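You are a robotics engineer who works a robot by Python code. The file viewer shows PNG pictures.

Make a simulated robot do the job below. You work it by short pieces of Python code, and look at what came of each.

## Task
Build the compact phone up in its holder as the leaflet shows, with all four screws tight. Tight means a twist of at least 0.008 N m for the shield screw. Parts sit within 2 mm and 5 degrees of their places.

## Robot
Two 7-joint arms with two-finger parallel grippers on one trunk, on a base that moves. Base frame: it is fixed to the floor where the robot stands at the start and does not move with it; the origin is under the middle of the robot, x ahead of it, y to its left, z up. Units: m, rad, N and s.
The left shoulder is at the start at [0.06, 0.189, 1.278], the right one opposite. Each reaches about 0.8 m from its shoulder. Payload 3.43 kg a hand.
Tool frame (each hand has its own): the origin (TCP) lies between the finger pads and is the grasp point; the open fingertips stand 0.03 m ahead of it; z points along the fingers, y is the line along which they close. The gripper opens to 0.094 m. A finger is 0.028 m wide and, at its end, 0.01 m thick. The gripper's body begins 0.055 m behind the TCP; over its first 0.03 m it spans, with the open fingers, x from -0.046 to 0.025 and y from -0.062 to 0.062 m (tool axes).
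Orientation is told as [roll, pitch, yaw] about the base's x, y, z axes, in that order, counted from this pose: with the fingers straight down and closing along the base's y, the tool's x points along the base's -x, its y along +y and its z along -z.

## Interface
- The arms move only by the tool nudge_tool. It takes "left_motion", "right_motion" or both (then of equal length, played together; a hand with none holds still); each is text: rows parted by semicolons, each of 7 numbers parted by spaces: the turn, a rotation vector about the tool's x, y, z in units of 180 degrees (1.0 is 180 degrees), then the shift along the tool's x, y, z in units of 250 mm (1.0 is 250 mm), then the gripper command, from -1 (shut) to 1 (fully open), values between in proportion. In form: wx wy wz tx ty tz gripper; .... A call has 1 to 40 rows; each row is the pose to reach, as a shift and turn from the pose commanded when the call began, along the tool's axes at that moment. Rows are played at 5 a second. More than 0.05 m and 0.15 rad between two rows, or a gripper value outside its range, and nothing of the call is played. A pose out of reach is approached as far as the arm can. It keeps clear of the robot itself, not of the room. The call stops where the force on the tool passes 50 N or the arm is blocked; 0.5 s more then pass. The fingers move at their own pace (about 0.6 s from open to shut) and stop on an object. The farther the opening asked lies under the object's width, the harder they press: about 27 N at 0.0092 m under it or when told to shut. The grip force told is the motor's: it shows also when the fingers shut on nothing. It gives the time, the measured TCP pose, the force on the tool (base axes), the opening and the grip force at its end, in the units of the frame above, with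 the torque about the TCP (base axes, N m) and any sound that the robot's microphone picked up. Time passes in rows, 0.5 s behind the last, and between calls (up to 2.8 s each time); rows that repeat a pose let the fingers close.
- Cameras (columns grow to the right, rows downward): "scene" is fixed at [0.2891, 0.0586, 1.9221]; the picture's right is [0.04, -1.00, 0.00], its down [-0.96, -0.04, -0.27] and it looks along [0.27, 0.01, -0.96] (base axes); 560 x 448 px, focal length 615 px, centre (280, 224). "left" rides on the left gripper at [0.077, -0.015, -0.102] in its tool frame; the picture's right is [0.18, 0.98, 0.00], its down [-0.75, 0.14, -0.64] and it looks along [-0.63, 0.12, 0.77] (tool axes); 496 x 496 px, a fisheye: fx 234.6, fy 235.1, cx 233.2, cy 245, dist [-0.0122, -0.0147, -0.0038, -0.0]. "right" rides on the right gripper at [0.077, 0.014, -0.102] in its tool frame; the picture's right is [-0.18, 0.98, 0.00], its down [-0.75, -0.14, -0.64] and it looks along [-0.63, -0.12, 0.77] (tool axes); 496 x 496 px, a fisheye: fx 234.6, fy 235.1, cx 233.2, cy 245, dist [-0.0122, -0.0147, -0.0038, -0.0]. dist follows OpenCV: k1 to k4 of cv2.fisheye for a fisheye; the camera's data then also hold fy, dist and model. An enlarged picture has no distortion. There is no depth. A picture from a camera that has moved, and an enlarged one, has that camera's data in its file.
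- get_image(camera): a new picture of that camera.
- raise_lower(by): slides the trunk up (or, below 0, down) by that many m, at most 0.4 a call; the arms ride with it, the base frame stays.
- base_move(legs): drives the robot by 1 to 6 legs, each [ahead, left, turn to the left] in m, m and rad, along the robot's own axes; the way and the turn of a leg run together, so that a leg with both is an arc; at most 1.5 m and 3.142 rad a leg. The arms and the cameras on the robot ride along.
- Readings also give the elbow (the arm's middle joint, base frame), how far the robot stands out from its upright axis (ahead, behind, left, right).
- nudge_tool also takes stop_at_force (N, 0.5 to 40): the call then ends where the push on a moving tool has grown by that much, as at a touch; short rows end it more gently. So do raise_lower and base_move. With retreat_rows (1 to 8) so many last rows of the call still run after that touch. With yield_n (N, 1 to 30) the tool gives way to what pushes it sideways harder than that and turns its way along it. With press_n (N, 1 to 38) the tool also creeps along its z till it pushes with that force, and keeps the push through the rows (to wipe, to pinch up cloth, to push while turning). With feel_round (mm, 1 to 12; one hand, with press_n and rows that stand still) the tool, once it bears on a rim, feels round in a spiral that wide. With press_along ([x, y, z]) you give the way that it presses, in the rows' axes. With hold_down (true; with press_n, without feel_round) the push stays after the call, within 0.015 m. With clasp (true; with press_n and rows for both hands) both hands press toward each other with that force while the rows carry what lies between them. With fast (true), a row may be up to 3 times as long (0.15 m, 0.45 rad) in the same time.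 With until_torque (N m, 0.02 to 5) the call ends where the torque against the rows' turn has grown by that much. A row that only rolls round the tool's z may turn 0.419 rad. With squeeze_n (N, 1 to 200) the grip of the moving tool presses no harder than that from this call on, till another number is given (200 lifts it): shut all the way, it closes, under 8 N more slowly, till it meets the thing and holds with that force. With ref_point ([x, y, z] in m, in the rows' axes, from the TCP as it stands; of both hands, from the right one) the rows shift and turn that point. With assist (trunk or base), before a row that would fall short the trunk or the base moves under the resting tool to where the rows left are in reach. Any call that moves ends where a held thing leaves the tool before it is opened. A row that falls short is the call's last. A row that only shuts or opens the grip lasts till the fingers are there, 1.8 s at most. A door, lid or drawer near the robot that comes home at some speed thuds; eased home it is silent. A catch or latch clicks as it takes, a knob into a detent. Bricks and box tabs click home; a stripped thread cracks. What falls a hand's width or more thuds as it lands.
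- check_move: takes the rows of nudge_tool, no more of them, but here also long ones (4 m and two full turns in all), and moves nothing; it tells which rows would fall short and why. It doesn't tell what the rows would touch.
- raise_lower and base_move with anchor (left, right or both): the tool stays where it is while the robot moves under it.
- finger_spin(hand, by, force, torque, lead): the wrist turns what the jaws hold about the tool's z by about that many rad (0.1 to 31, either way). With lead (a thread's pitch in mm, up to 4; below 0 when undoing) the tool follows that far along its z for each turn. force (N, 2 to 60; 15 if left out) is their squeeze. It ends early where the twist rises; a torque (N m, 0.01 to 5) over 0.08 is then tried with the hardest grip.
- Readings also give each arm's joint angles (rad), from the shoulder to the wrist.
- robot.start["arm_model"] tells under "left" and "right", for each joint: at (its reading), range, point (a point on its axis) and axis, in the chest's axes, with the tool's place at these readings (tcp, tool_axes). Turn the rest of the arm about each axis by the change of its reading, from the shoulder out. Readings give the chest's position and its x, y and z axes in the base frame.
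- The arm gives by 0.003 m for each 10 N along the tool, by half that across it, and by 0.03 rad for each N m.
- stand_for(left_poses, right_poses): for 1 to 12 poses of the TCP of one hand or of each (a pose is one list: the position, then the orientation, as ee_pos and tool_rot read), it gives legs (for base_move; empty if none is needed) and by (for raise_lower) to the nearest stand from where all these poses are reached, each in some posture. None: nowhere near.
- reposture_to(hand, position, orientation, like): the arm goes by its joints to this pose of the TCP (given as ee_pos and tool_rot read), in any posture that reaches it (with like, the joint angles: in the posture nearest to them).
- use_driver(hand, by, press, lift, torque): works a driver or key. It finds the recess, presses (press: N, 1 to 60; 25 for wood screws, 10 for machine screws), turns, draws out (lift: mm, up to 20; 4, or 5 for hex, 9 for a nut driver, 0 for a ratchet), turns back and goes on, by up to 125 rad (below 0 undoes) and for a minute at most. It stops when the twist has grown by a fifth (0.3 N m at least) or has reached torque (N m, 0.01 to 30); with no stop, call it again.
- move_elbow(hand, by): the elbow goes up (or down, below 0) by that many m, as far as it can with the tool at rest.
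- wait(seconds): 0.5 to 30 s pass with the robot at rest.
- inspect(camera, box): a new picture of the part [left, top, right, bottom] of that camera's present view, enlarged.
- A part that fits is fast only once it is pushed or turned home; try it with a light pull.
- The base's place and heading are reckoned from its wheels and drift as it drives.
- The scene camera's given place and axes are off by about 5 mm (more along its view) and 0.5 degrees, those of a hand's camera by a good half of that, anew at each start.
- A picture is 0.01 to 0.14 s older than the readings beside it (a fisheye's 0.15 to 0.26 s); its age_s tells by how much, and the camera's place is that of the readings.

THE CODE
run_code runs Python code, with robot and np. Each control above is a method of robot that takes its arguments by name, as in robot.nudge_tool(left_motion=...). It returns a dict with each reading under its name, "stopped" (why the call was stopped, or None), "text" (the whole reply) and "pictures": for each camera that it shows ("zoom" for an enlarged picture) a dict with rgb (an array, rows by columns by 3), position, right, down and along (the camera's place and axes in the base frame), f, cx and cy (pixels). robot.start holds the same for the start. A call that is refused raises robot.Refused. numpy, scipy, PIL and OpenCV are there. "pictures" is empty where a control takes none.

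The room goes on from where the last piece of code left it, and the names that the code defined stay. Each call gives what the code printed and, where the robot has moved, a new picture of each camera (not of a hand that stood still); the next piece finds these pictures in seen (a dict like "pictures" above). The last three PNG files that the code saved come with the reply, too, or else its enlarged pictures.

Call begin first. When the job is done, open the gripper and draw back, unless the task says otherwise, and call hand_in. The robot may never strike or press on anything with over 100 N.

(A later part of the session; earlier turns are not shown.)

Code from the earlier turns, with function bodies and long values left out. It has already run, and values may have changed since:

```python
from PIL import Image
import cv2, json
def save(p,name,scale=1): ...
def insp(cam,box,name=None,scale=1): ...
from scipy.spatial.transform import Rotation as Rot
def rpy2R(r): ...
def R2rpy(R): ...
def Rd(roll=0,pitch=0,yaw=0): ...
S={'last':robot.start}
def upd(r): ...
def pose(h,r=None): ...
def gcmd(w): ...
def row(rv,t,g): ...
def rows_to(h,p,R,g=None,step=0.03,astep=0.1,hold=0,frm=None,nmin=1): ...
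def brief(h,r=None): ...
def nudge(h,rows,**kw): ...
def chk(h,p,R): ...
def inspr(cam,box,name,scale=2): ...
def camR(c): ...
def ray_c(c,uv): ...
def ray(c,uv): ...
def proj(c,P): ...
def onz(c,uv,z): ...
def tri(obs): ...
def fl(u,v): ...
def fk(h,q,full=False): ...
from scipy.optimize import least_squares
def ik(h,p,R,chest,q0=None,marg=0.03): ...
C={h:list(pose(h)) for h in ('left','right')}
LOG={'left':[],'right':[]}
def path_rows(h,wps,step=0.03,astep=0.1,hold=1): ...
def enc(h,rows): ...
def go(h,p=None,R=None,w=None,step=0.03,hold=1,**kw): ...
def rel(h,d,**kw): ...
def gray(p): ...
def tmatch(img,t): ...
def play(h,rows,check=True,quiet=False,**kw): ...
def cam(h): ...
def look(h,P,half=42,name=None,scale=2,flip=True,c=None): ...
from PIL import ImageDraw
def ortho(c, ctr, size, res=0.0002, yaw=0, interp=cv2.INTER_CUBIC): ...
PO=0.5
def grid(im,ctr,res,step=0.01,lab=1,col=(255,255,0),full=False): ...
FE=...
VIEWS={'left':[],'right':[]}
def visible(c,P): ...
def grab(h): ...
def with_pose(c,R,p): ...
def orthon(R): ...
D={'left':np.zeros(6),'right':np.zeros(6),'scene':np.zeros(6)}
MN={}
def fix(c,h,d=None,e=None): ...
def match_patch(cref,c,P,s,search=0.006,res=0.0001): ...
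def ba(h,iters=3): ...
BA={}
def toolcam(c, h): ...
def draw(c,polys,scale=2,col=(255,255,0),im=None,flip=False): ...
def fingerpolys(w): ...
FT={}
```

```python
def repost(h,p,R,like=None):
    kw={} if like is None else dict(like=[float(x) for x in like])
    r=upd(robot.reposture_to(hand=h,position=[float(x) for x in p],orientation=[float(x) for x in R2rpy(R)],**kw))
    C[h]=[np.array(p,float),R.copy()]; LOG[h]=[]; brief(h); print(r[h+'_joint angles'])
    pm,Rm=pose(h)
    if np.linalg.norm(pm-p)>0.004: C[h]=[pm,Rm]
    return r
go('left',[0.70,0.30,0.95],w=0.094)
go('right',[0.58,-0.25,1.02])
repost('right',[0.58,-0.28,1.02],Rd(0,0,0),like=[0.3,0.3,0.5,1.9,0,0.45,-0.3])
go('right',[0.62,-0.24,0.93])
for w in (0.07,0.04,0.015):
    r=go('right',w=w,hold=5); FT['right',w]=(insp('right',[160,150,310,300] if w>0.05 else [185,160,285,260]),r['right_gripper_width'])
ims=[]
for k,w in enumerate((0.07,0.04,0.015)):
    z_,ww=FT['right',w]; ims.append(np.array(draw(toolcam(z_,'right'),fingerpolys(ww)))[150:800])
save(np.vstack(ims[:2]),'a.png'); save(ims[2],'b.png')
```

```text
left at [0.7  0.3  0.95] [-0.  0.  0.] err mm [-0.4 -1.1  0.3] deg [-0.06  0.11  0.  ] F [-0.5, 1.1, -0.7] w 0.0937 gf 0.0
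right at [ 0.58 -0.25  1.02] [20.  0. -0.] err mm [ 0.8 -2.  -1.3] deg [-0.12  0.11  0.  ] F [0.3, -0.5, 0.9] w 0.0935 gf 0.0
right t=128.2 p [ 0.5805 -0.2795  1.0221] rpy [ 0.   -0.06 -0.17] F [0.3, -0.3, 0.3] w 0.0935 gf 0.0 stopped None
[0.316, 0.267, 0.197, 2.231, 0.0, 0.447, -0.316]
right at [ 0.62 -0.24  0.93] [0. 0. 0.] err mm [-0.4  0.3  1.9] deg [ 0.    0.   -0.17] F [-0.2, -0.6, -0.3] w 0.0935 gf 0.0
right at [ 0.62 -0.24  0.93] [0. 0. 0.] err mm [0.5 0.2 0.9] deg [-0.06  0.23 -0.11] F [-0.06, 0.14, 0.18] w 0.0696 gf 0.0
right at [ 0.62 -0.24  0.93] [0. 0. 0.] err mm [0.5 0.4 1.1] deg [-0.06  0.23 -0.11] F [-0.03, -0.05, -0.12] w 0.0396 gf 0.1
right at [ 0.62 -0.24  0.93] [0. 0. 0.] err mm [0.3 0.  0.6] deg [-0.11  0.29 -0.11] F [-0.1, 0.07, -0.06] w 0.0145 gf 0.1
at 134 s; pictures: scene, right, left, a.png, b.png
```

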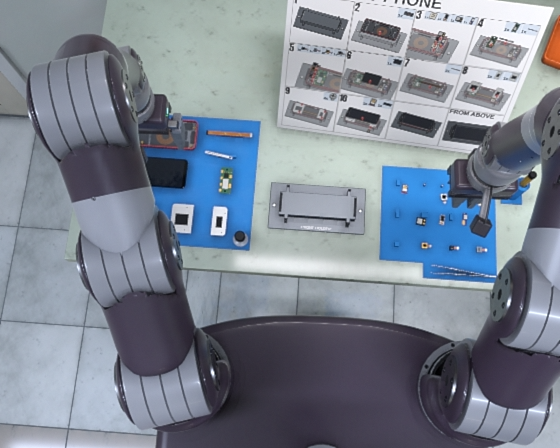

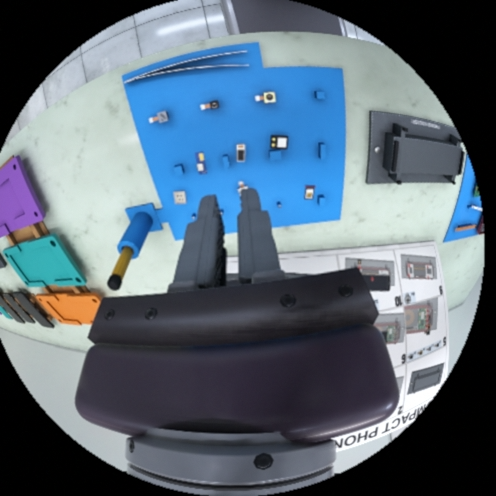

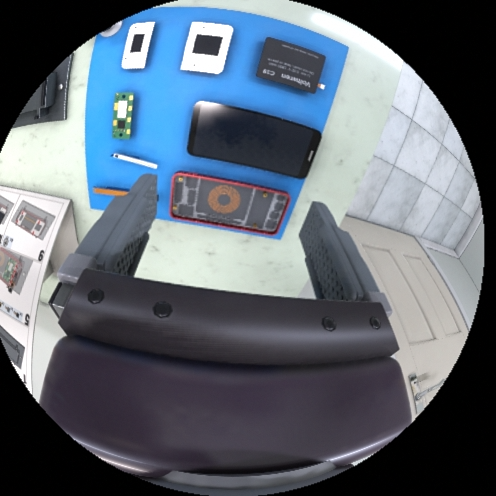

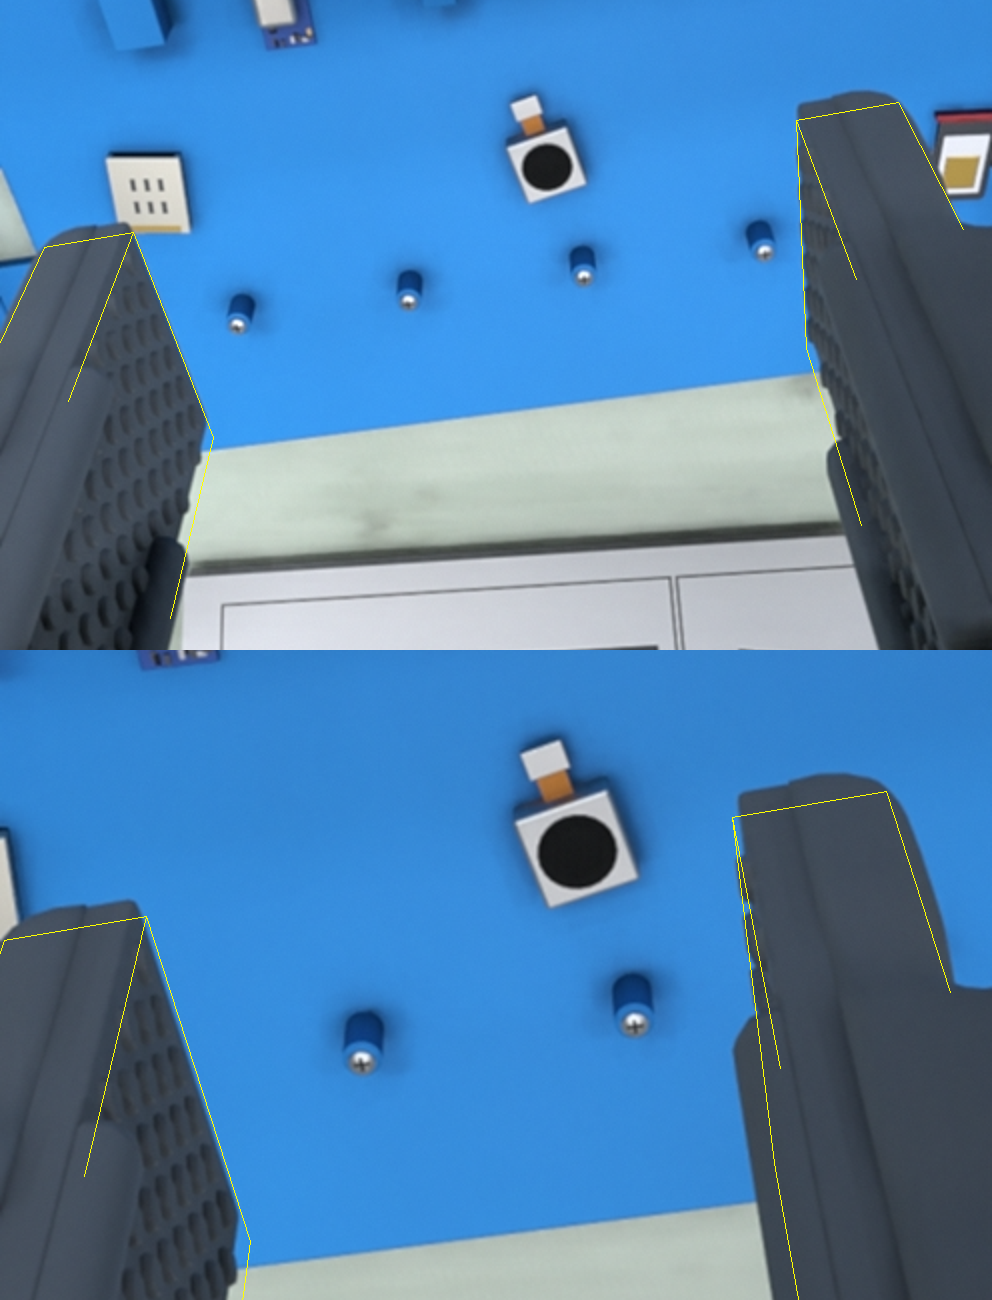

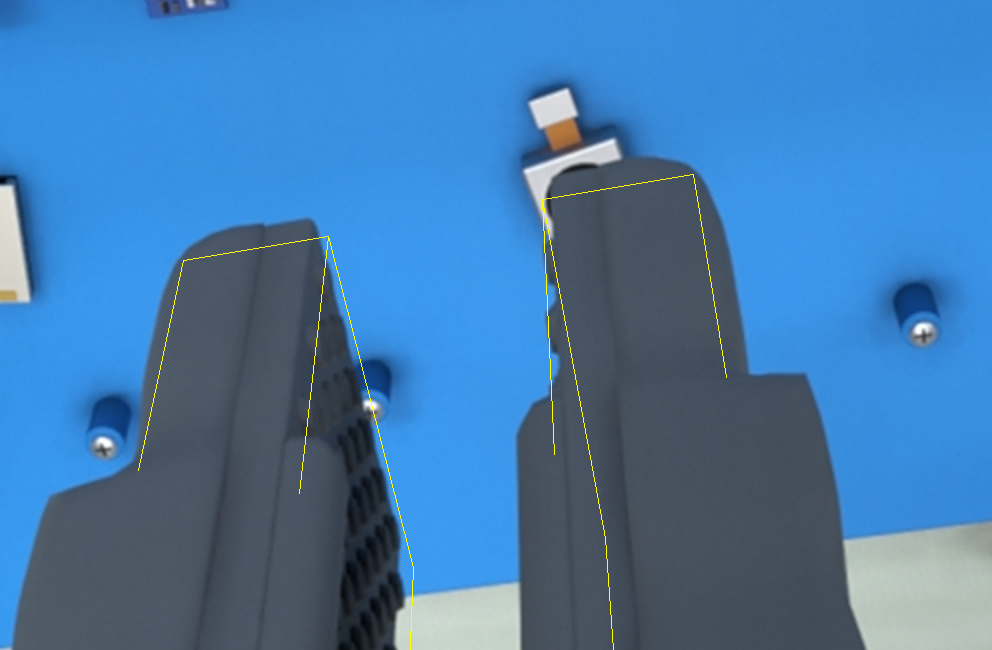

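```python
def force(h,r=None):
    r=r or S['last']; return np.array(r.get(h+'_mean force',r[h+'_force']))
def probe(h,d,maxd,step=0.001,fmax=2.0,hold=4,verbose=True):
    d=np.array(d,float); d/=np.linalg.norm(d); p0=C[h][0].copy(); out=[]
    r=go(h,hold=5,quiet=True,check=False); f0=force(h)
    for i in range(1,int(round(maxd/step))+1):
        r=go(h,p0+d*step*i,hold=hold,quiet=True,check=False); f=force(h)-f0
        out.append((C[h][0].copy(),pose(h)[0],f))
        if verbose: print('  cmd',C[h][0],'meas',pose(h)[0],'dF',f.round(1))
        if -f@d>fmax or np.linalg.norm(f)>3*fmax or r['stopped']: return out,True
    return out,False
go('right',[0.652,-0.197,0.87]); go('right',[0.652,-0.197,0.836],step=0.01)
o=probe('right',[0,0,-1],0.012,fmax=5)
go('right',[0.652,-0.197,0.90])
go('left',[0.68,0.215,0.90],w=0.015)
z_=look('left',[0.675,0.215,0.80],80); ctr=[0.675,0.215,0.815]
save(grid(ortho(fix(z_,'left'),ctr,(0.14,0.14),0.0002),ctr,0.0002,0.01,full=True),'a.png')
```

```text
right at [ 0.652 -0.197  0.87 ] [0. 0. 0.] err mm [ 0.4 -0.5  0.2] deg [-0.11  0.29 -0.11] F [0.5, 0.9, -0.7] w 0.0145 gf 0.0
right at [ 0.652 -0.197  0.836] [0. 0. 0.] err mm [ 0.4 -0.5  0.2] deg [-0.11  0.29 -0.11] F [-0.2, -0.1, 0.3] w 0.0145 gf 0.1
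  cmd [ 0.652 -0.197  0.835] meas [ 0.6529 -0.1966  0.8344] dF [0.1 0.1 0.2]
  cmd [ 0.652 -0.197  0.834] meas [ 0.6519 -0.1971  0.8345] dF [0.  0.1 0.1]
  cmd [ 0.652 -0.197  0.833] meas [ 0.6526 -0.196   0.8337] dF [0.2 0.3 0. ]
  cmd [ 0.652 -0.197  0.832] meas [ 0.6525 -0.1965  0.8333] dF [-0.3 -1.2  1.9]
  cmd [ 0.652 -0.197  0.831] meas [ 0.6525 -0.1965  0.8332] dF [-0.5 -1.5  5.1]
right at [ 0.652 -0.197  0.9  ] [0. 0. 0.] err mm [-0.2 -0.7  0.2] deg [-0.11  0.06 -0.23] F [0.6, 0.5, 0.7] w 0.0143 gf 0.1
left at [0.68  0.215 0.9  ] [-0.  0.  0.] err mm [-1.7 -0.8 -0.3] deg [ 0.11 -0.06  0.17] F [-0.4, 1.2, -0.1] w 0.0154 gf 0.1
at 146 s; pictures: scene, right, left, a.png
```

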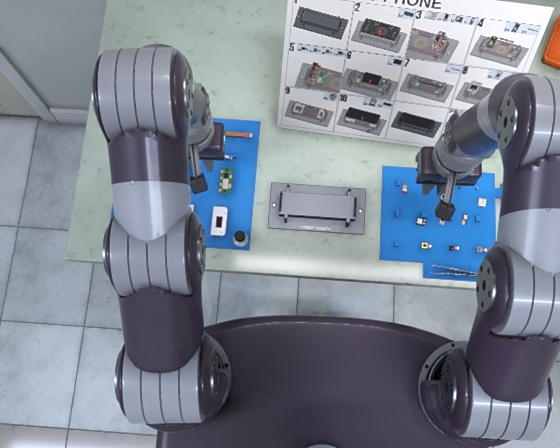

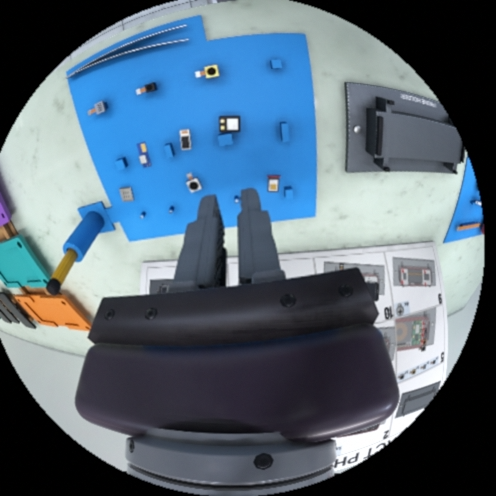

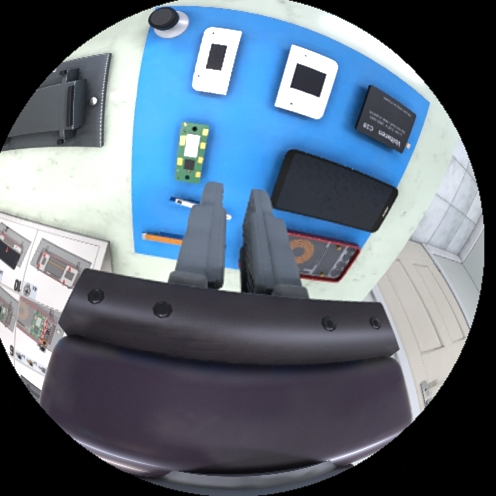

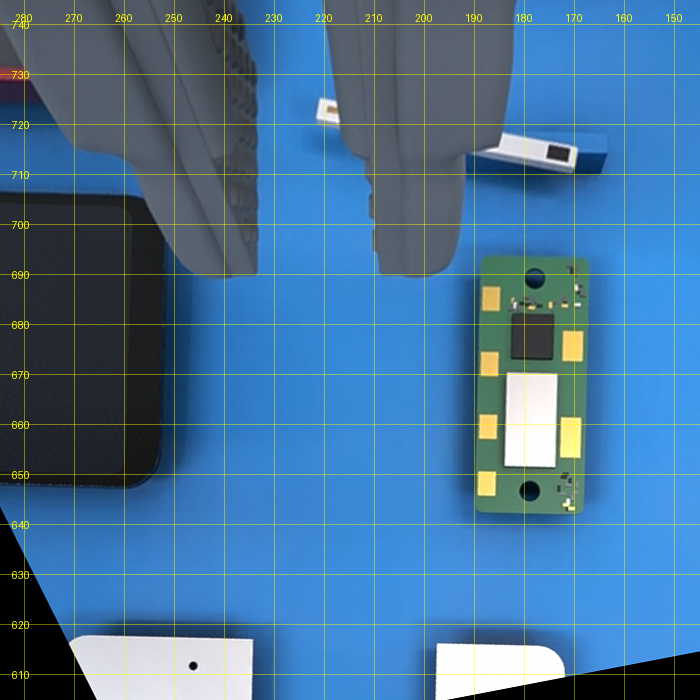

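```python
go('left',[0.668,0.221,0.86]); go('left',[0.668,0.221,0.837],step=0.01)
o=probe('left',[0,0,-1],0.012,fmax=3)
TOUCH={'left':(insp('left',[185,150,285,250]),pose('left'))}
save(TOUCH['left'][0],'a.png',2)
go('left',[0.668,0.221,0.92],w=0.094) if False else None
go('left',[0.668,0.221,0.92]); go('left',w=0.094)
```

```text
left at [0.668 0.221 0.86 ] [-0.  0.  0.] err mm [-0.3 -0.6  0.7] deg [ 0.11 -0.06  0.17] F [0.4, 0.0, -0.2] w 0.0154 gf 0.0
left at [0.668 0.221 0.837] [-0.  0.  0.] err mm [-0.4 -0.7 -0.5] deg [0.11 0.06 0.17] F [0.6, -0.2, -0.3] w 0.0154 gf 0.2
  cmd [0.668 0.221 0.836] meas [0.6676 0.221  0.8367] dF [-0.3  0.1  0.2]
  cmd [0.668 0.221 0.835] meas [0.6692 0.2206 0.8347] dF [0.2 0.1 0.4]
  cmd [0.668 0.221 0.834] meas [0.6683 0.2198 0.8343] dF [-0.2  0.1 -0. ]
  cmd [0.668 0.221 0.833] meas [0.6677 0.2208 0.8336] dF [-0.2  0.   0.4]
  cmd [0.668 0.221 0.832] meas [0.6676 0.2208 0.8336] dF [0.2 0.3 2.5]
  cmd [0.668 0.221 0.831] meas [0.6676 0.2208 0.8336] dF [-0.1  0.8  5.2]
left at [0.668 0.221 0.92 ] [-0.  0.  0.] err mm [ 0.3 -0.7  0.1] deg [ 0.11 -0.06  0.17] F [-0.8, 0.2, -0.1] w 0.0154 gf 0.0
left at [0.668 0.221 0.92 ] [-0.  0.  0.] err mm [-1.1 -0.7 -0.7] deg [0.11 0.06 0.17] F [-0.16, 0.01, -0.15] w 0.0936 gf 0.0
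at 159 s; pictures: scene, left, a.png
```

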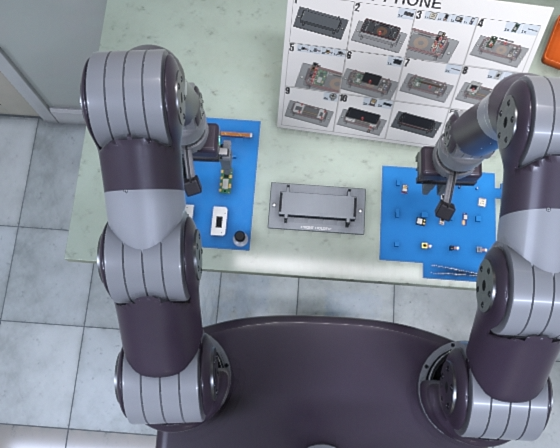

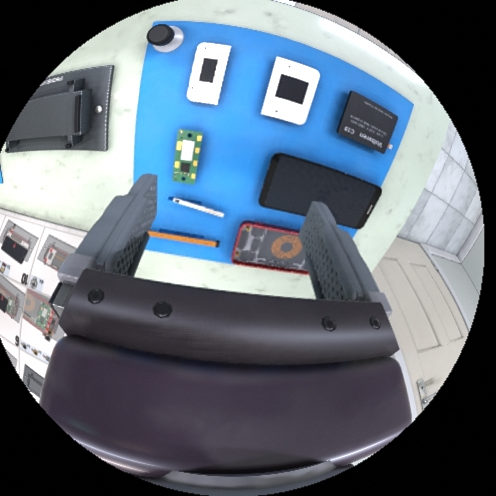

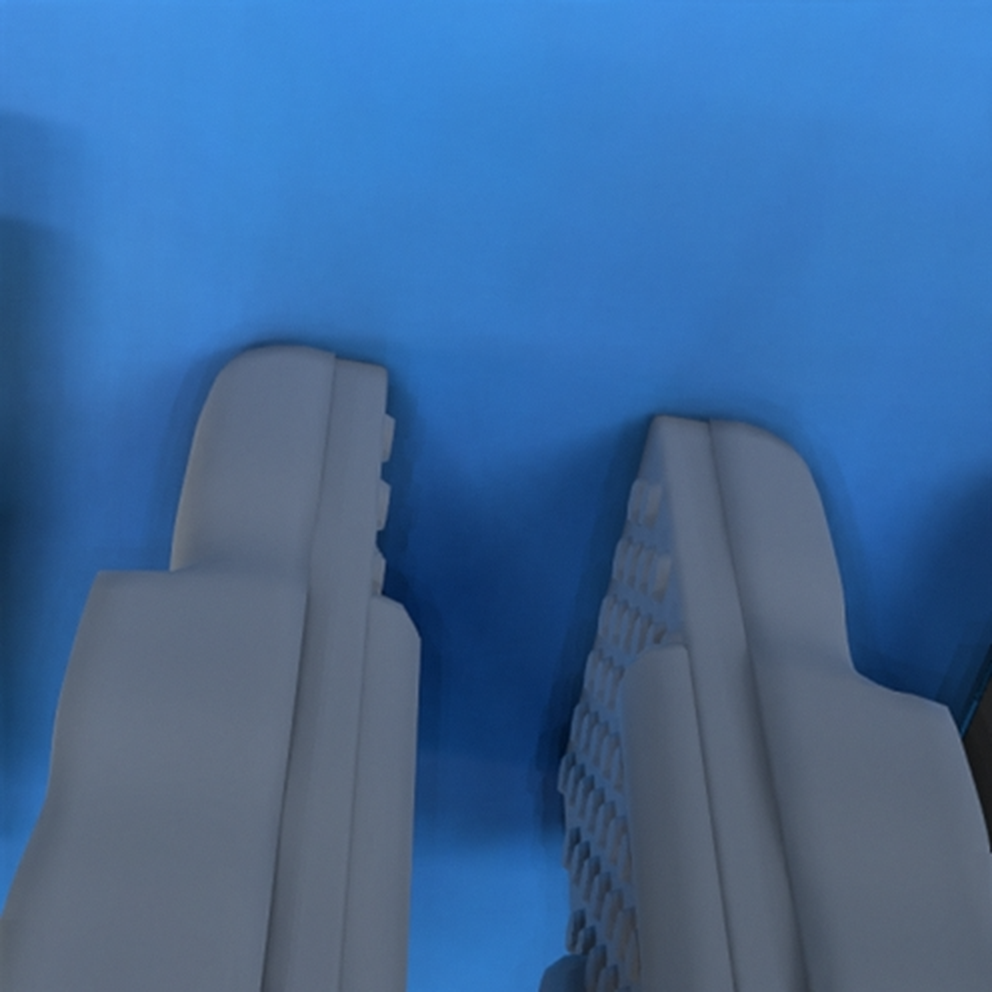

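```python
ZM=0.8035
FOBS={'left':[(0.07,-1,(133,210)),(0.07,1,(868,340)),(0.04,-1,(183,227)),(0.04,1,(848,348)),(0.015,-1,(388,262)),(0.015,1,(652,314))],
'right':[(0.07,-1,(127,373)),(0.07,1,(799,254)),(0.04,-1,(137,401)),(0.04,1,(740,293)),(0.015,-1,(314,369)),(0.015,1,(552,328))]}
def collect(h):
    d,E,X=BA[h]; names=list(FE[h]); V=VIEWS[h]; obs=[]
    for n in names:
        cref=fix(V[0]['z'][n],h,d,E[0])
        for i,v in enumerate(V):
            if n in v['z']:
                c=fix(v['z'][n],h,d,E[i]); Q,m=match_patch(cref,c,X[n],FE[h][n][1],0.003)
                if m>0.85: obs.append((i,names.index(n),ray_c(c,proj(c,Q))))
    return names,np.array([o[0] for o in obs]),np.array([o[1] for o in obs]),np.array([o[2] for o in obs])
OB={h:collect(h) for h in ('left','right')}
def unpack(x):
    o={}; k=2
    for h in ('left','right'):
        nv=len(VIEWS[h]); nf=len(OB[h][0])
        o[h]=(x[k:k+6],x[k+6:k+6+6*nv].reshape(-1,6),x[k+6+6*nv:k+6+6*nv+3*nf].reshape(-1,3)); k+=6+6*nv+3*nf
    return x[0],x[1],o
def f(x,verbose=False):
    a,dl,o=unpack(x); out=[[(a-0.0135)/0.0005]]
    for h in o:
        d,E,P=o[h]; names,oi,oj,od=OB[h]
        cs=[fix(v['c'],h,d,E[i]) for i,v in enumerate(VIEWS[h])]
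        Rs=np.array([camR(c) for c in cs]); ps=np.array([c['position'] for c in cs])
        q=np.einsum('ni,nij->nj',P[oj]-ps[oi],Rs[oi]); q/=np.linalg.norm(q,axis=1)[:,None]
        r=(q-od)/0.0003; r=r/np.sqrt(np.sqrt(1+(r**2).sum(1)/4))[:,None]
        out+=[r.ravel(),(E/np.array([0.0015]*3+[0.0007]*3)).ravel()]
        Rc=MN[h][0]@Rot.from_rotvec(d[:3]).as_matrix(); pc=MN[h][1]+MN[h][0]@d[3:]; fr=[]
        for w,s,uv in FOBS[h]:
            z_,ww=FT[h,w]; Q=np.array([a,s*(ww/2+dl),0.03]); q=(Q-pc)@Rc; q/=np.linalg.norm(q)
            fr.append((q-ray_c(z_,np.array(uv)/2))/0.0012)
        out.append(np.ravel(fr))
        if h=='right': out.append((P[[names.index(n) for n in ('m1','m2','m3')],2]-(ZM-0.0005))/0.0005)
        if verbose:
            print(h,'d',np.degrees(d[:3]),d[3:]*1e3,'finger res',np.abs(fr).max().round(2),'med',np.median(np.linalg.norm(r,axis=1)).round(2),'E',E[:,3:].std(0)*1e3,np.degrees(E[:,:3].std(0)),'cam in tool',pc)
            for n,p in zip(names,P): print('  ',n,p)
    return np.concatenate(out)
x0=np.r_[0.0135,0.0007,np.concatenate([np.r_[BA[h][0],BA[h][1].ravel(),np.array([BA[h][2][n] for n in OB[h][0]]).ravel()] for h in ('left','right')])]
s=least_squares(f,x0,x_scale=1e-3); f(s.x,True); print(s.x[:2],s.cost)
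a,dl,o=unpack(s.x)
for h in o: D[h]=o[h][0].copy(); BA[h]=(o[h][0].copy(),o[h][1].copy(),dict(zip(OB[h][0],o[h][2].copy())))
```

```text
left d [ 0.0171  0.0539 -0.117 ] [-0.5246  0.0789  9.3747] finger res 0.88 med 0.38 E [0.6385 0.5631 0.6265] [0.0465 0.0473 0.072 ] cam in tool [ 0.0716 -0.0137 -0.0947]
   shA [0.5893 0.2542 0.8138]
   shB [0.5872 0.1843 0.8139]
   c19 [0.6074 0.3148 0.8174]
   volt [0.6078 0.3482 0.8174]
   chip [0.6738 0.1777 0.8154]
   coil [0.7514 0.298  0.8144]
   rib [0.7644 0.2185 0.813 ]
   slot [0.6808 0.3787 0.8155]
right d [-0.1003 -0.3234  0.154 ] [ 1.9283 -0.9417 -2.5151] finger res 0.57 med 0.46 E [0.9065 0.4882 0.6608] [0.0325 0.0239 0.0599] cam in tool [ 0.0798  0.0162 -0.103 ]
   disc [ 0.6579 -0.2353  0.808 ]
   spk [ 0.608  -0.1891  0.8077]
   vib [ 0.6138 -0.2318  0.807 ]
   port [ 0.6089 -0.2711  0.8047]
   cage [ 0.6504 -0.3075  0.8065]
   ear [ 0.5571 -0.2976  0.8147]
   m1 [ 0.532  -0.1162  0.8029]
   m3 [ 0.5304 -0.1948  0.8027]
   m2 [ 0.7089 -0.3335  0.803 ]
[0.0133 0.0008] 85.47556771227806
at 159 s; pictures: none, as the robot has not moved
```

```python
def snap(h,pts,half=42):
    c=fix(cam(h),h); return [fix(look(h,P,half,c=c),h) for P in pts]
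def orthom(cs,ctr,size,res=0.0001,yaw=0):
    if isinstance(cs,dict): cs=[cs]
    if np.isscalar(size): size=(size,size)
    H=int(round(size[0]/res)); W=int(round(size[1]/res))
    a=-(np.arange(H)-(H-1)/2)*res; b=-(np.arange(W)-(W-1)/2)*res
    A,B=np.meshgrid(a,b,indexing='ij'); co,sn=np.cos(yaw),np.sin(yaw)
    P=np.stack([ctr[0]+A*co-B*sn,ctr[1]+A*sn+B*co,np.full_like(A,ctr[2])],-1)
    out=np.zeros((H,W,3),np.uint8); best=np.zeros((H,W))
    for c in cs:
        uv=proj(c,P).astype(np.float32); hh,ww=c['rgb'].shape[:2]
        m=np.minimum(np.minimum(uv[...,0],ww-uv[...,0]),np.minimum(uv[...,1],hh-uv[...,1]))
        im=cv2.remap(c['rgb'],uv[...,0]-PO,uv[...,1]-PO,cv2.INTER_CUBIC); k=m>best; out[k]=im[k]; best[k]=m[k]
    return out
def show(cs,ctr,size,name,res=0.0002,step=0.01,full=True,lab=1):
    im=grid(orthom(cs,ctr,size,res),ctr,res,step,lab=lab,full=full)
    if name: save(im,name)
    return im
go('right',[0.60,-0.26,0.95],w=0.094)
go('left',[0.62,0.10,0.95],Rd(0,0,-20)); go('left',[0.66,0.0,0.92],Rd(0,0,0),hold=3)
HP=[[x,y,0.825] for x in (0.61,0.66) for y in (-0.06,0,0.06)]
H1=snap('left',HP)
go('left',[0.635,0.02,0.92],Rd(0,0,-90),hold=3)
H2=snap('left',HP)
a=show(H1,[0.635,0.0,0.825],(0.10,0.19),None,0.00017); b=show(H2,[0.635,0.0,0.825],(0.10,0.19),None,0.00017)
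save(np.vstack([a,b]),'a.png')
```

```text
right at [ 0.6  -0.26  0.95] [0. 0. 0.] err mm [-0.9 -1.6  0.2] deg [ 0.11 -0.06 -0.11] F [-0.4, 0.1, -0.1] w 0.0941 gf 0.0
left at [0.62 0.1  0.95] [  0.   0. -20.] err mm [-0.1 -2.   0.3] deg [ 0.05 -0.02 -0.17] F [-0.1, 0.5, -0.8] w 0.0936 gf 0.1
left at [0.66 0.   0.92] [0. 0. 0.] err mm [-0.2 -1.4  0.1] deg [ 0.06  0.23 -0.11] F [0.2, -0.79, -0.08] w 0.0936 gf 0.0
left at [0.635 0.02  0.92 ] [  0.   0. -90.] err mm [ 0.9 -1.3 -0.2] deg [-0.06  0.23 -0.24] F [0.17, 0.32, -0.32] w 0.0936 gf 0.2
at 167 s; pictures: scene, right, left, a.png
```

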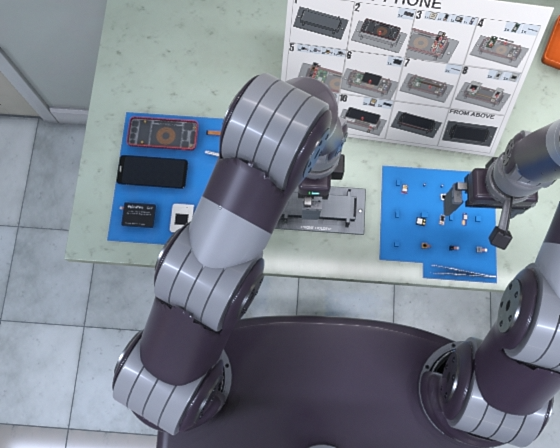

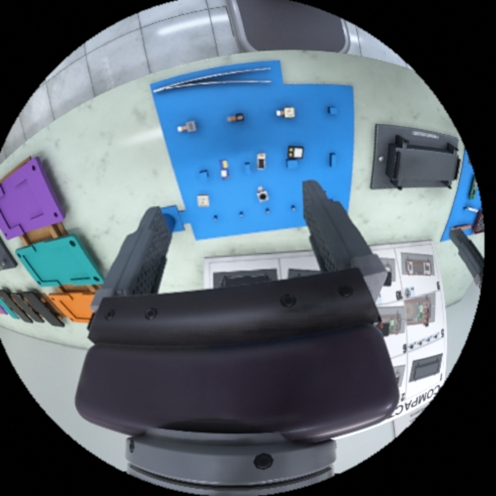

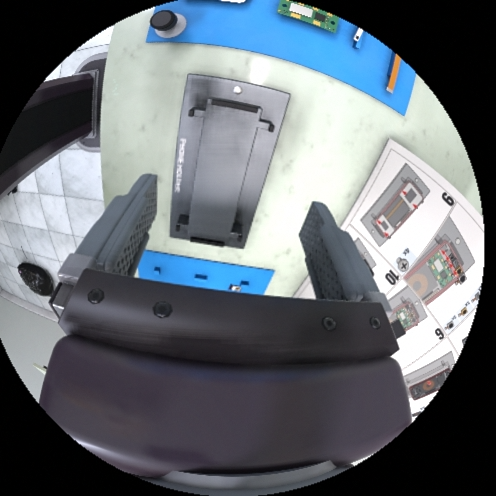

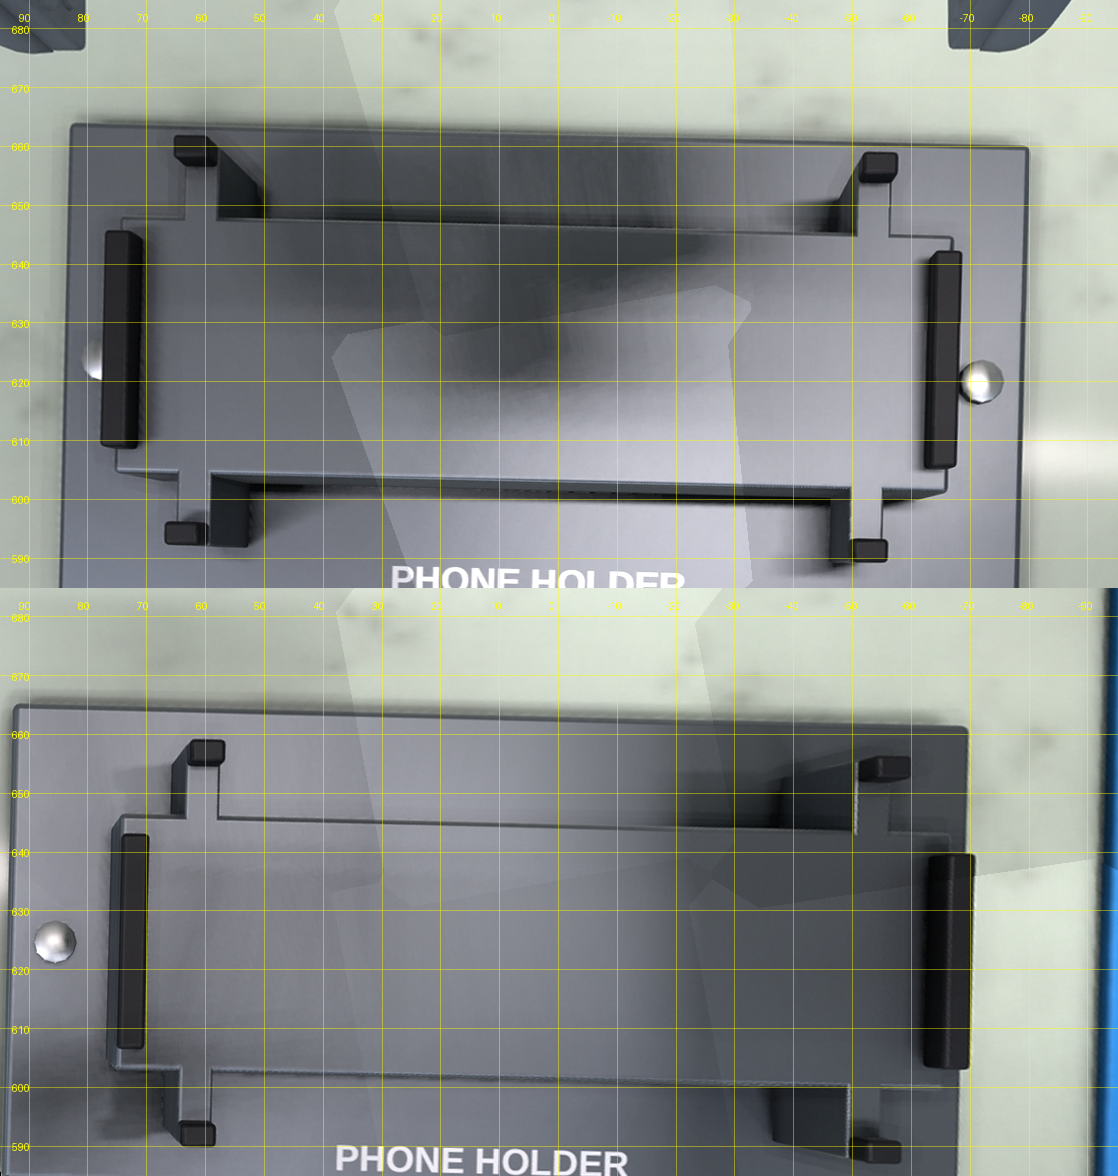

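```python
go('left',[0.68,0.2,0.94],Rd(0,0,-60))
go('left',[0.752,0.235,0.875],Rd(0,0,-90),hold=3)
SP=[[x,y,0.818] for x in (0.737,0.768) for y in (0.245,0.28,0.315,0.35)]
S1=snap('left',SP)
go('left',[0.752,0.33,0.90],Rd(0,0,-90),hold=3)
S2=snap('left',SP)
a=show(S1,[0.752,0.298,0.8144],(0.075,0.145),None,0.00012,full=False); b=show(S2,[0.752,0.298,0.8144],(0.075,0.145),None,0.00012,full=False)
save(np.vstack([a,b]),'a.png')
print(S1[0]['position'],S2[0]['position'])
```

```text
left at [0.68 0.2  0.94] [  0.   0. -60.] err mm [-0.5 -2.3  0.4] deg [ 0.21 -0.14 -0.1 ] F [0.9, 0.2, 0.1] w 0.0936 gf 0.0
left at [0.752 0.235 0.875] [  0.   0. -90.] err mm [ 0.8 -0.5  0. ] deg [0.06 0.11 0.27] F [0.51, 0.01, -0.12] w 0.0936 gf 0.0
left at [0.752 0.33  0.9  ] [  0.   0. -90.] err mm [ 0.3 -1.1  0.9] deg [-0.06  0.23 -0.01] F [0.0, 0.25, 0.21] w 0.0936 gf 0.1
[0.7369 0.3047 0.9707] [0.7381 0.4003 0.9956]
at 173 s; pictures: scene, left, a.png
```

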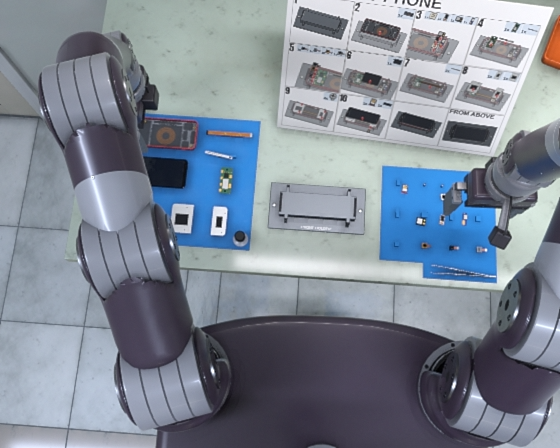

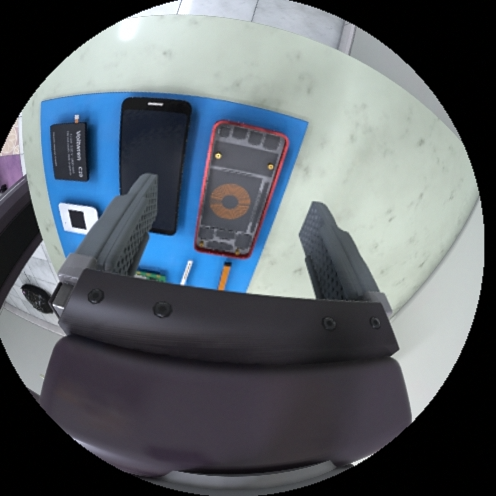

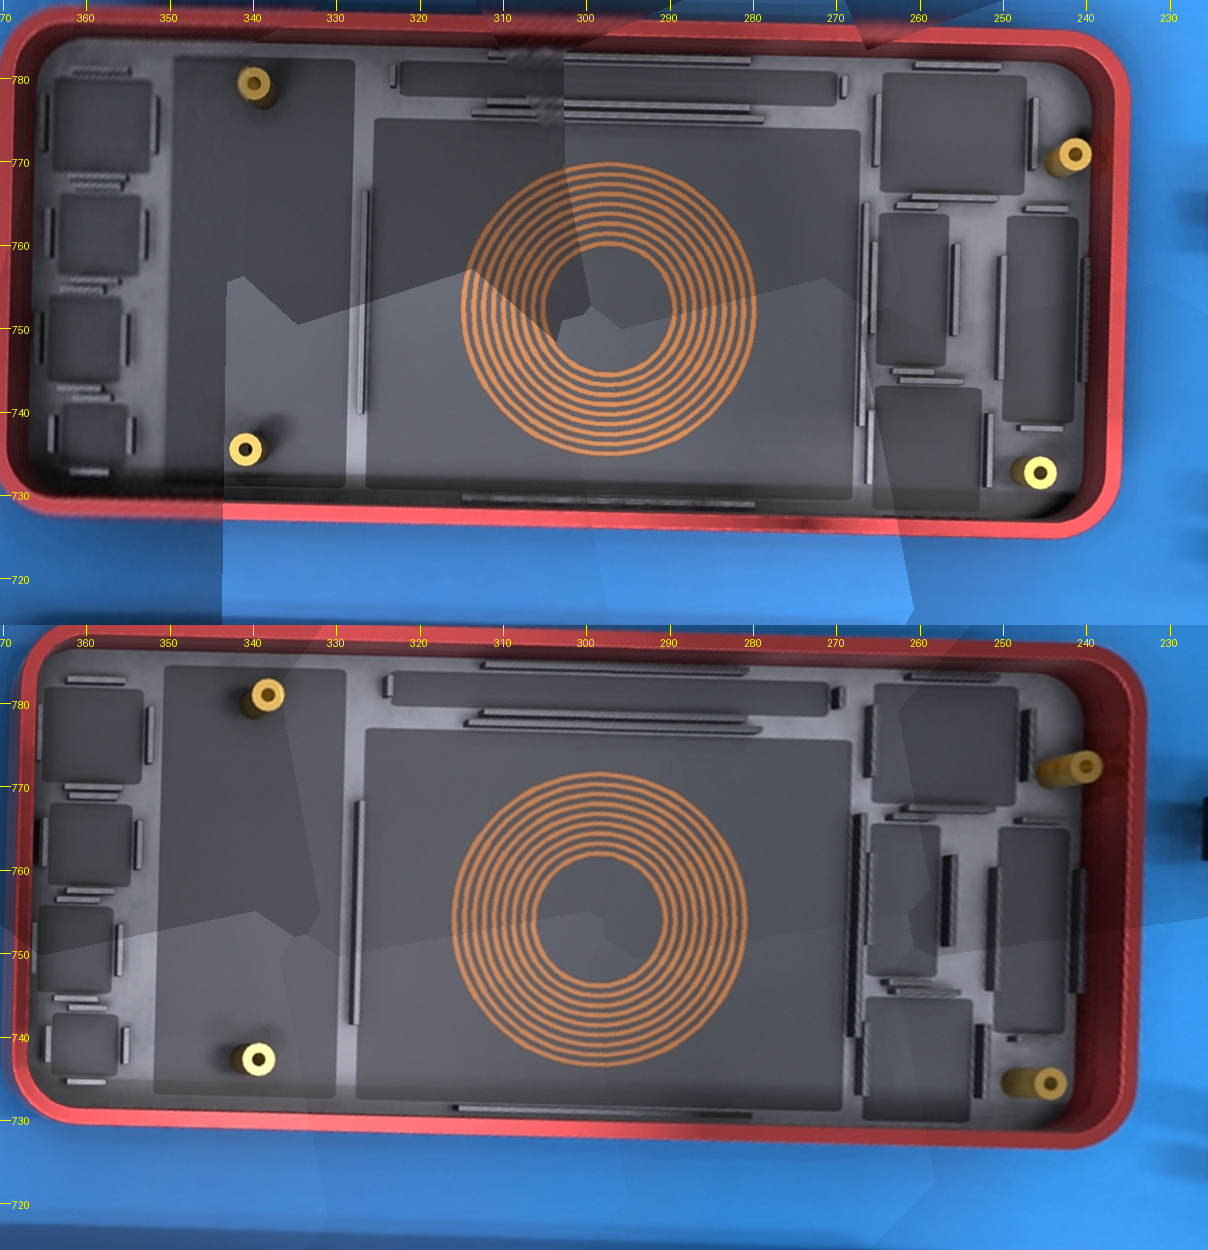

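```python
def bias(h,n=12):
    L=LOG[h][-n:]
    if not L: return np.zeros(3),np.zeros(3)
    return np.mean([l[2]-l[0] for l in L],0),np.mean([Rot.from_matrix(l[3]@l[1].T).as_rotvec() for l in L],0)
def mount(h):
    d=D[h]; return MN[h][0]@Rot.from_rotvec(d[:3]).as_matrix(),MN[h][1]+MN[h][0]@d[3:]
def tool_of(c,h):
    Rm,pm=mount(h); R=camR(c)@Rm.T; return c['position']-R@pm,R
def cam_at(c,h,p,R):
    Rm,pm=mount(h); return with_pose(c,R@Rm,p+R@pm)
def fused(h,c):
    p1,R1=tool_of(fix(c,h),h); p2,R2=pose(h); b,br=bias(h); p3=C[h][0]+b; R3=Rot.from_rotvec(br).as_matrix()@C[h][1]
    if np.linalg.norm(p3-p2)>0.003: p3=(p1+p2)/2
    return (p1+p2+p3)/3,orthon(R1+R2+R3)
def snap(h,pts,half=42):
    c=cam(h); p,R=fused(h,c); c=cam_at(c,h,p,R)
    return [cam_at(look(h,P,half,c=c),h,p,R) for P in pts]
def rebias(h):
    b,br=bias(h); C[h]=[C[h][0]+b,Rot.from_rotvec(br).as_matrix()@C[h][1]]
    LOG[h]=[(l[0]+b,Rot.from_rotvec(br).as_matrix()@l[1],l[2],l[3]) for l in LOG[h]]; print('rebias',h,b*1e3,np.degrees(br))
def flipsave(c,name,scale=2): save(np.ascontiguousarray(c['rgb'][::-1,::-1]),name,scale)
rebias('left'); rebias('right')
YAW=-1.33
go('left',[0.7555,0.3025,0.875],Rd(0,0,-90+YAW),w=0.069,hold=2)
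go('left',[0.7555,0.3025,0.8545],step=0.01,hold=3)
z_=snap('left',[[0.7555,0.3025,0.82]],80)[0]; flipsave(z_,'a.png')
```

```text
rebias left [-0.0333 -0.9833  0.5   ] [0.0606 0.0344 0.0556]
rebias right [ 0.275  -0.0917  0.5917] [-0.0905  0.215  -0.1239]
left at [0.7555 0.3025 0.875 ] [  0.    0.  -91.3] err mm [-0.5  0.   0.6] deg [-0.06 -0.17 -0.4 ] F [-0.17, -0.55, -0.47] w 0.069 gf 0.0
left at [0.7555 0.3025 0.8545] [  0.    0.  -91.3] err mm [ 1.   1.2 -0.3] deg [-0.   -0.11 -0.29] F [-0.21, -0.06, -0.14] w 0.069 gf 0.1
at 175 s; pictures: scene, left, a.png
```

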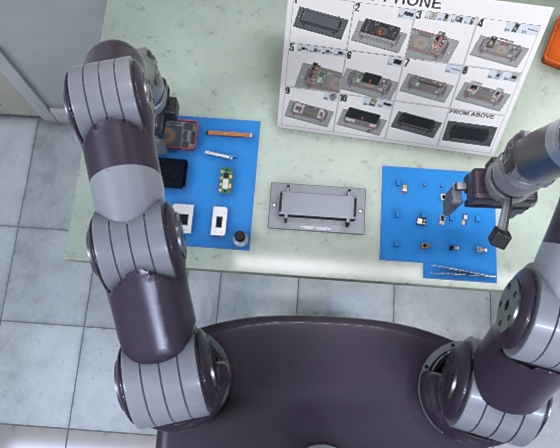

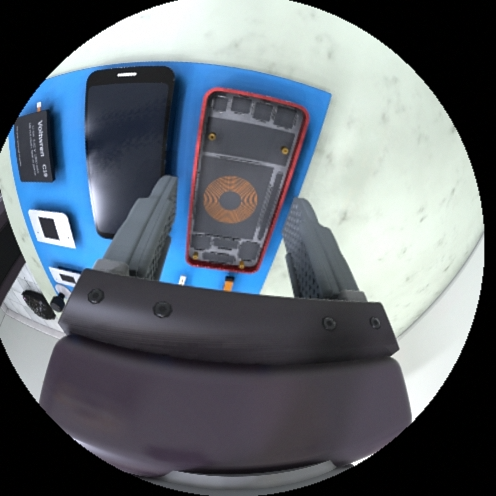

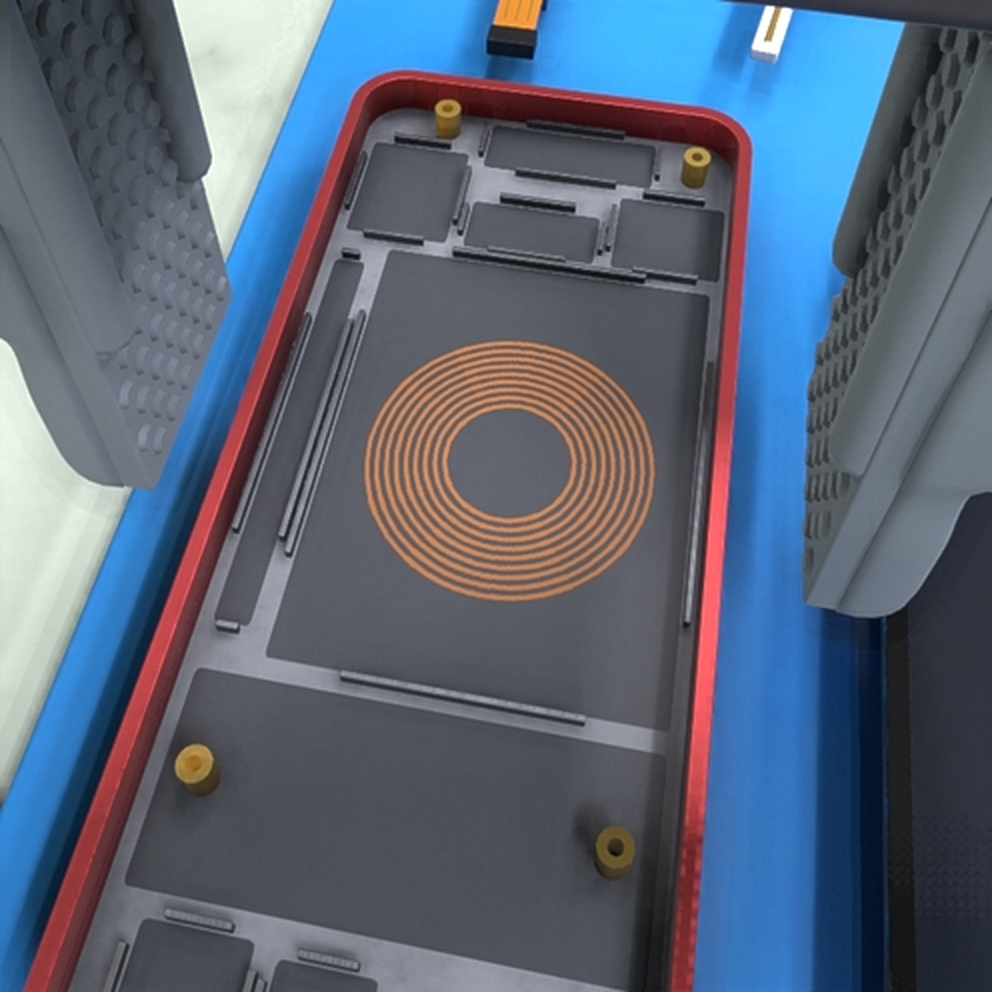

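```python
go('left',[0.7555,0.3025,0.8405],step=0.005,hold=3)
go('left',w=0.062,hold=3)
go('left',w=0.054,hold=5)
go('left',[0.7555,0.3025,0.885],step=0.008,hold=4)
SH=snap('left',[C['left'][0]+[dx,dy,-0.024] for dx in (-0.015,0.015) for dy in (-0.05,-0.015,0.02,0.05)])
p,R=tool_of(SH[0],'left'); print(p,np.degrees(R2rpy(R)))
show(SH,[0.7555,0.3025,p[2]-0.0205],(0.075,0.145),'a.png',0.00013,full=False)
```

```text
left at [0.7555 0.3025 0.8405] [  0.    0.  -91.3] err mm [0.6 0.4 1.1] deg [-0.   -0.11 -0.29] F [0.18, 0.22, -0.02] w 0.069 gf 0.1
left at [0.7555 0.3025 0.8405] [  0.    0.  -91.3] err mm [ 2.1 -0.7  1.7] deg [-0.   -0.17 -0.34] F [0.45, 0.01, 0.0] w 0.0619 gf 0.6
left at [0.7555 0.3025 0.8405] [  0.    0.  -91.3] err mm [ 2.  -0.7  1.7] deg [-0.   -0.06 -0.34] F [-0.11, -0.22, 0.15] w 0.0585 gf 12.7
left at [0.7555 0.3025 0.885 ] [  0.    0.  -91.3] err mm [ 0.8  0.7 -0.3] deg [-0.   -0.06 -0.34] F [-0.24, -0.23, -0.54] w 0.0585 gf 12.2
[0.7554 0.3028 0.8849] [  0.0174   0.0131 -91.6326]
at 181 s; pictures: scene, left, a.png
```

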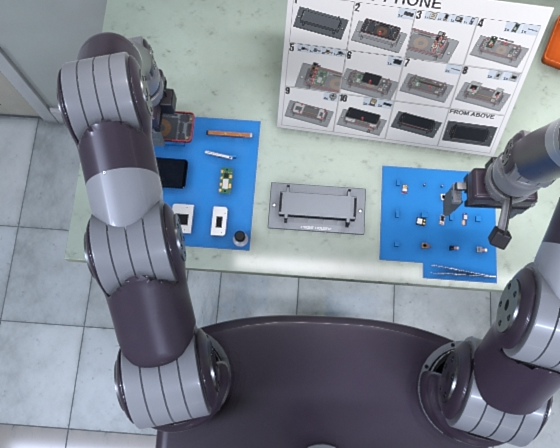

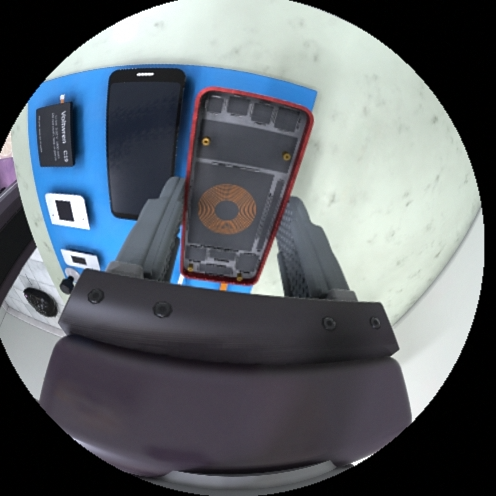

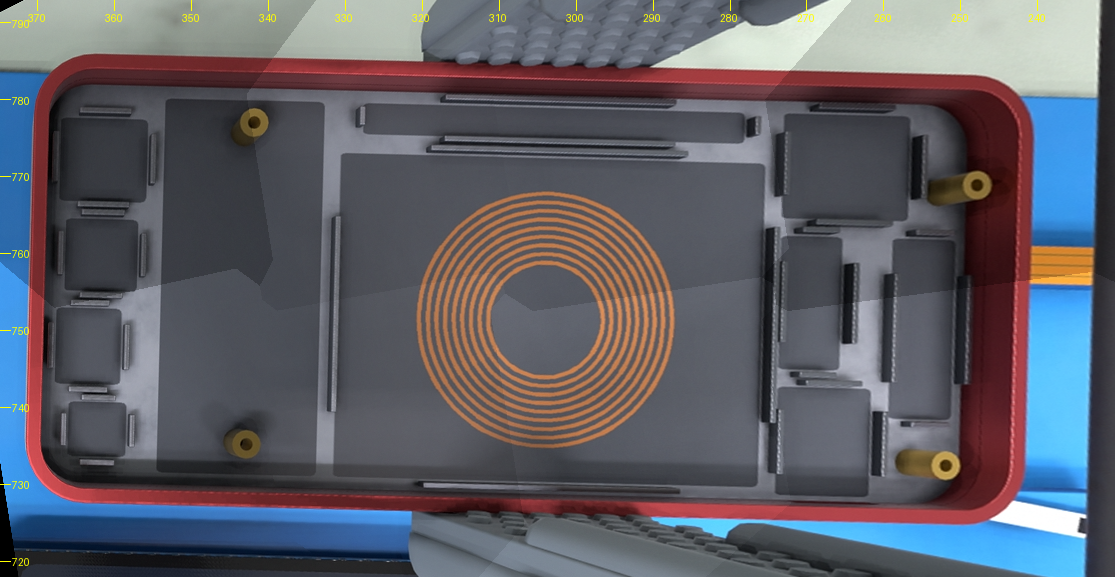

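```python
go('left',[0.70,0.25,0.92])
go('left',[0.624,0.08,0.91])
go('left',[0.624,0.001,0.90])
go('left',[0.624,0.001,0.864],step=0.01,hold=3)
go('right',[0.62,-0.2,0.95],Rd(0,0,45))
go('right',[0.622,-0.14,0.90],Rd(0,-25,90),hold=3)
print(S['last']['right_joint angles'])
A1=snap('left',[[x,y,0.833] for x in (0.605,0.643) for y in (-0.05,0.06)])
A2=snap('right',[[0.624,-0.06,0.833]],55)
flipsave(A2[0],'b.png')
p,R=tool_of(A1[0],'left'); print(p,np.degrees(R2rpy(R)))
show(A1,[0.624,0.004,p[2]-0.0218],(0.085,0.165),'a.png',0.00014,full=False)
```

```text
left at [0.7  0.25 0.92] [  0.    0.  -91.3] err mm [-1.6  0.8  0. ] deg [ 0.11 -0.17 -0.34] F [0.4, -0.4, -0.7] w 0.0585 gf 12.6
left at [0.624 0.08  0.91 ] [  0.    0.  -91.3] err mm [0.6 1.6 0. ] deg [ 0.    0.06 -0.29] F [-0.1, 0.5, -0.8] w 0.0585 gf 12.9
left at [0.624 0.001 0.9  ] [  0.    0.  -91.3] err mm [-0.8 -1.2 -0.5] deg [-0.06  0.06 -0.52] F [-0.5, 0.2, -1.3] w 0.0585 gf 13.1
left at [0.624 0.001 0.864] [  0.    0.  -91.3] err mm [-1.3 -0.7 -0.4] deg [-0.   -0.11 -0.23] F [-0.17, 0.06, -0.53] w 0.0585 gf 13.1
right at [ 0.62 -0.2   0.95] [ 0.  0. 45.] err mm [ 0.2 -0.5 -0.4] deg [-0.04 -0.2   0.03] F [-0.6, -0.4, 0.4] w 0.0941 gf 0.0
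right at [ 0.622 -0.14   0.9  ] [  0. -25.  90.] err mm [-0.7 -0.4 -0.5] deg [ 0.27 -0.1   0.02] F [0.16, 0.03, -0.23] w 0.0941 gf 0.1
[0.119, 0.339, 0.946, 1.583, 0.967, 0.539, -2.597]
[0.6236 0.0006 0.8641] [  0.0292  -0.017  -91.6752]
at 192 s; pictures: scene, right, left, b.png, a.png
```

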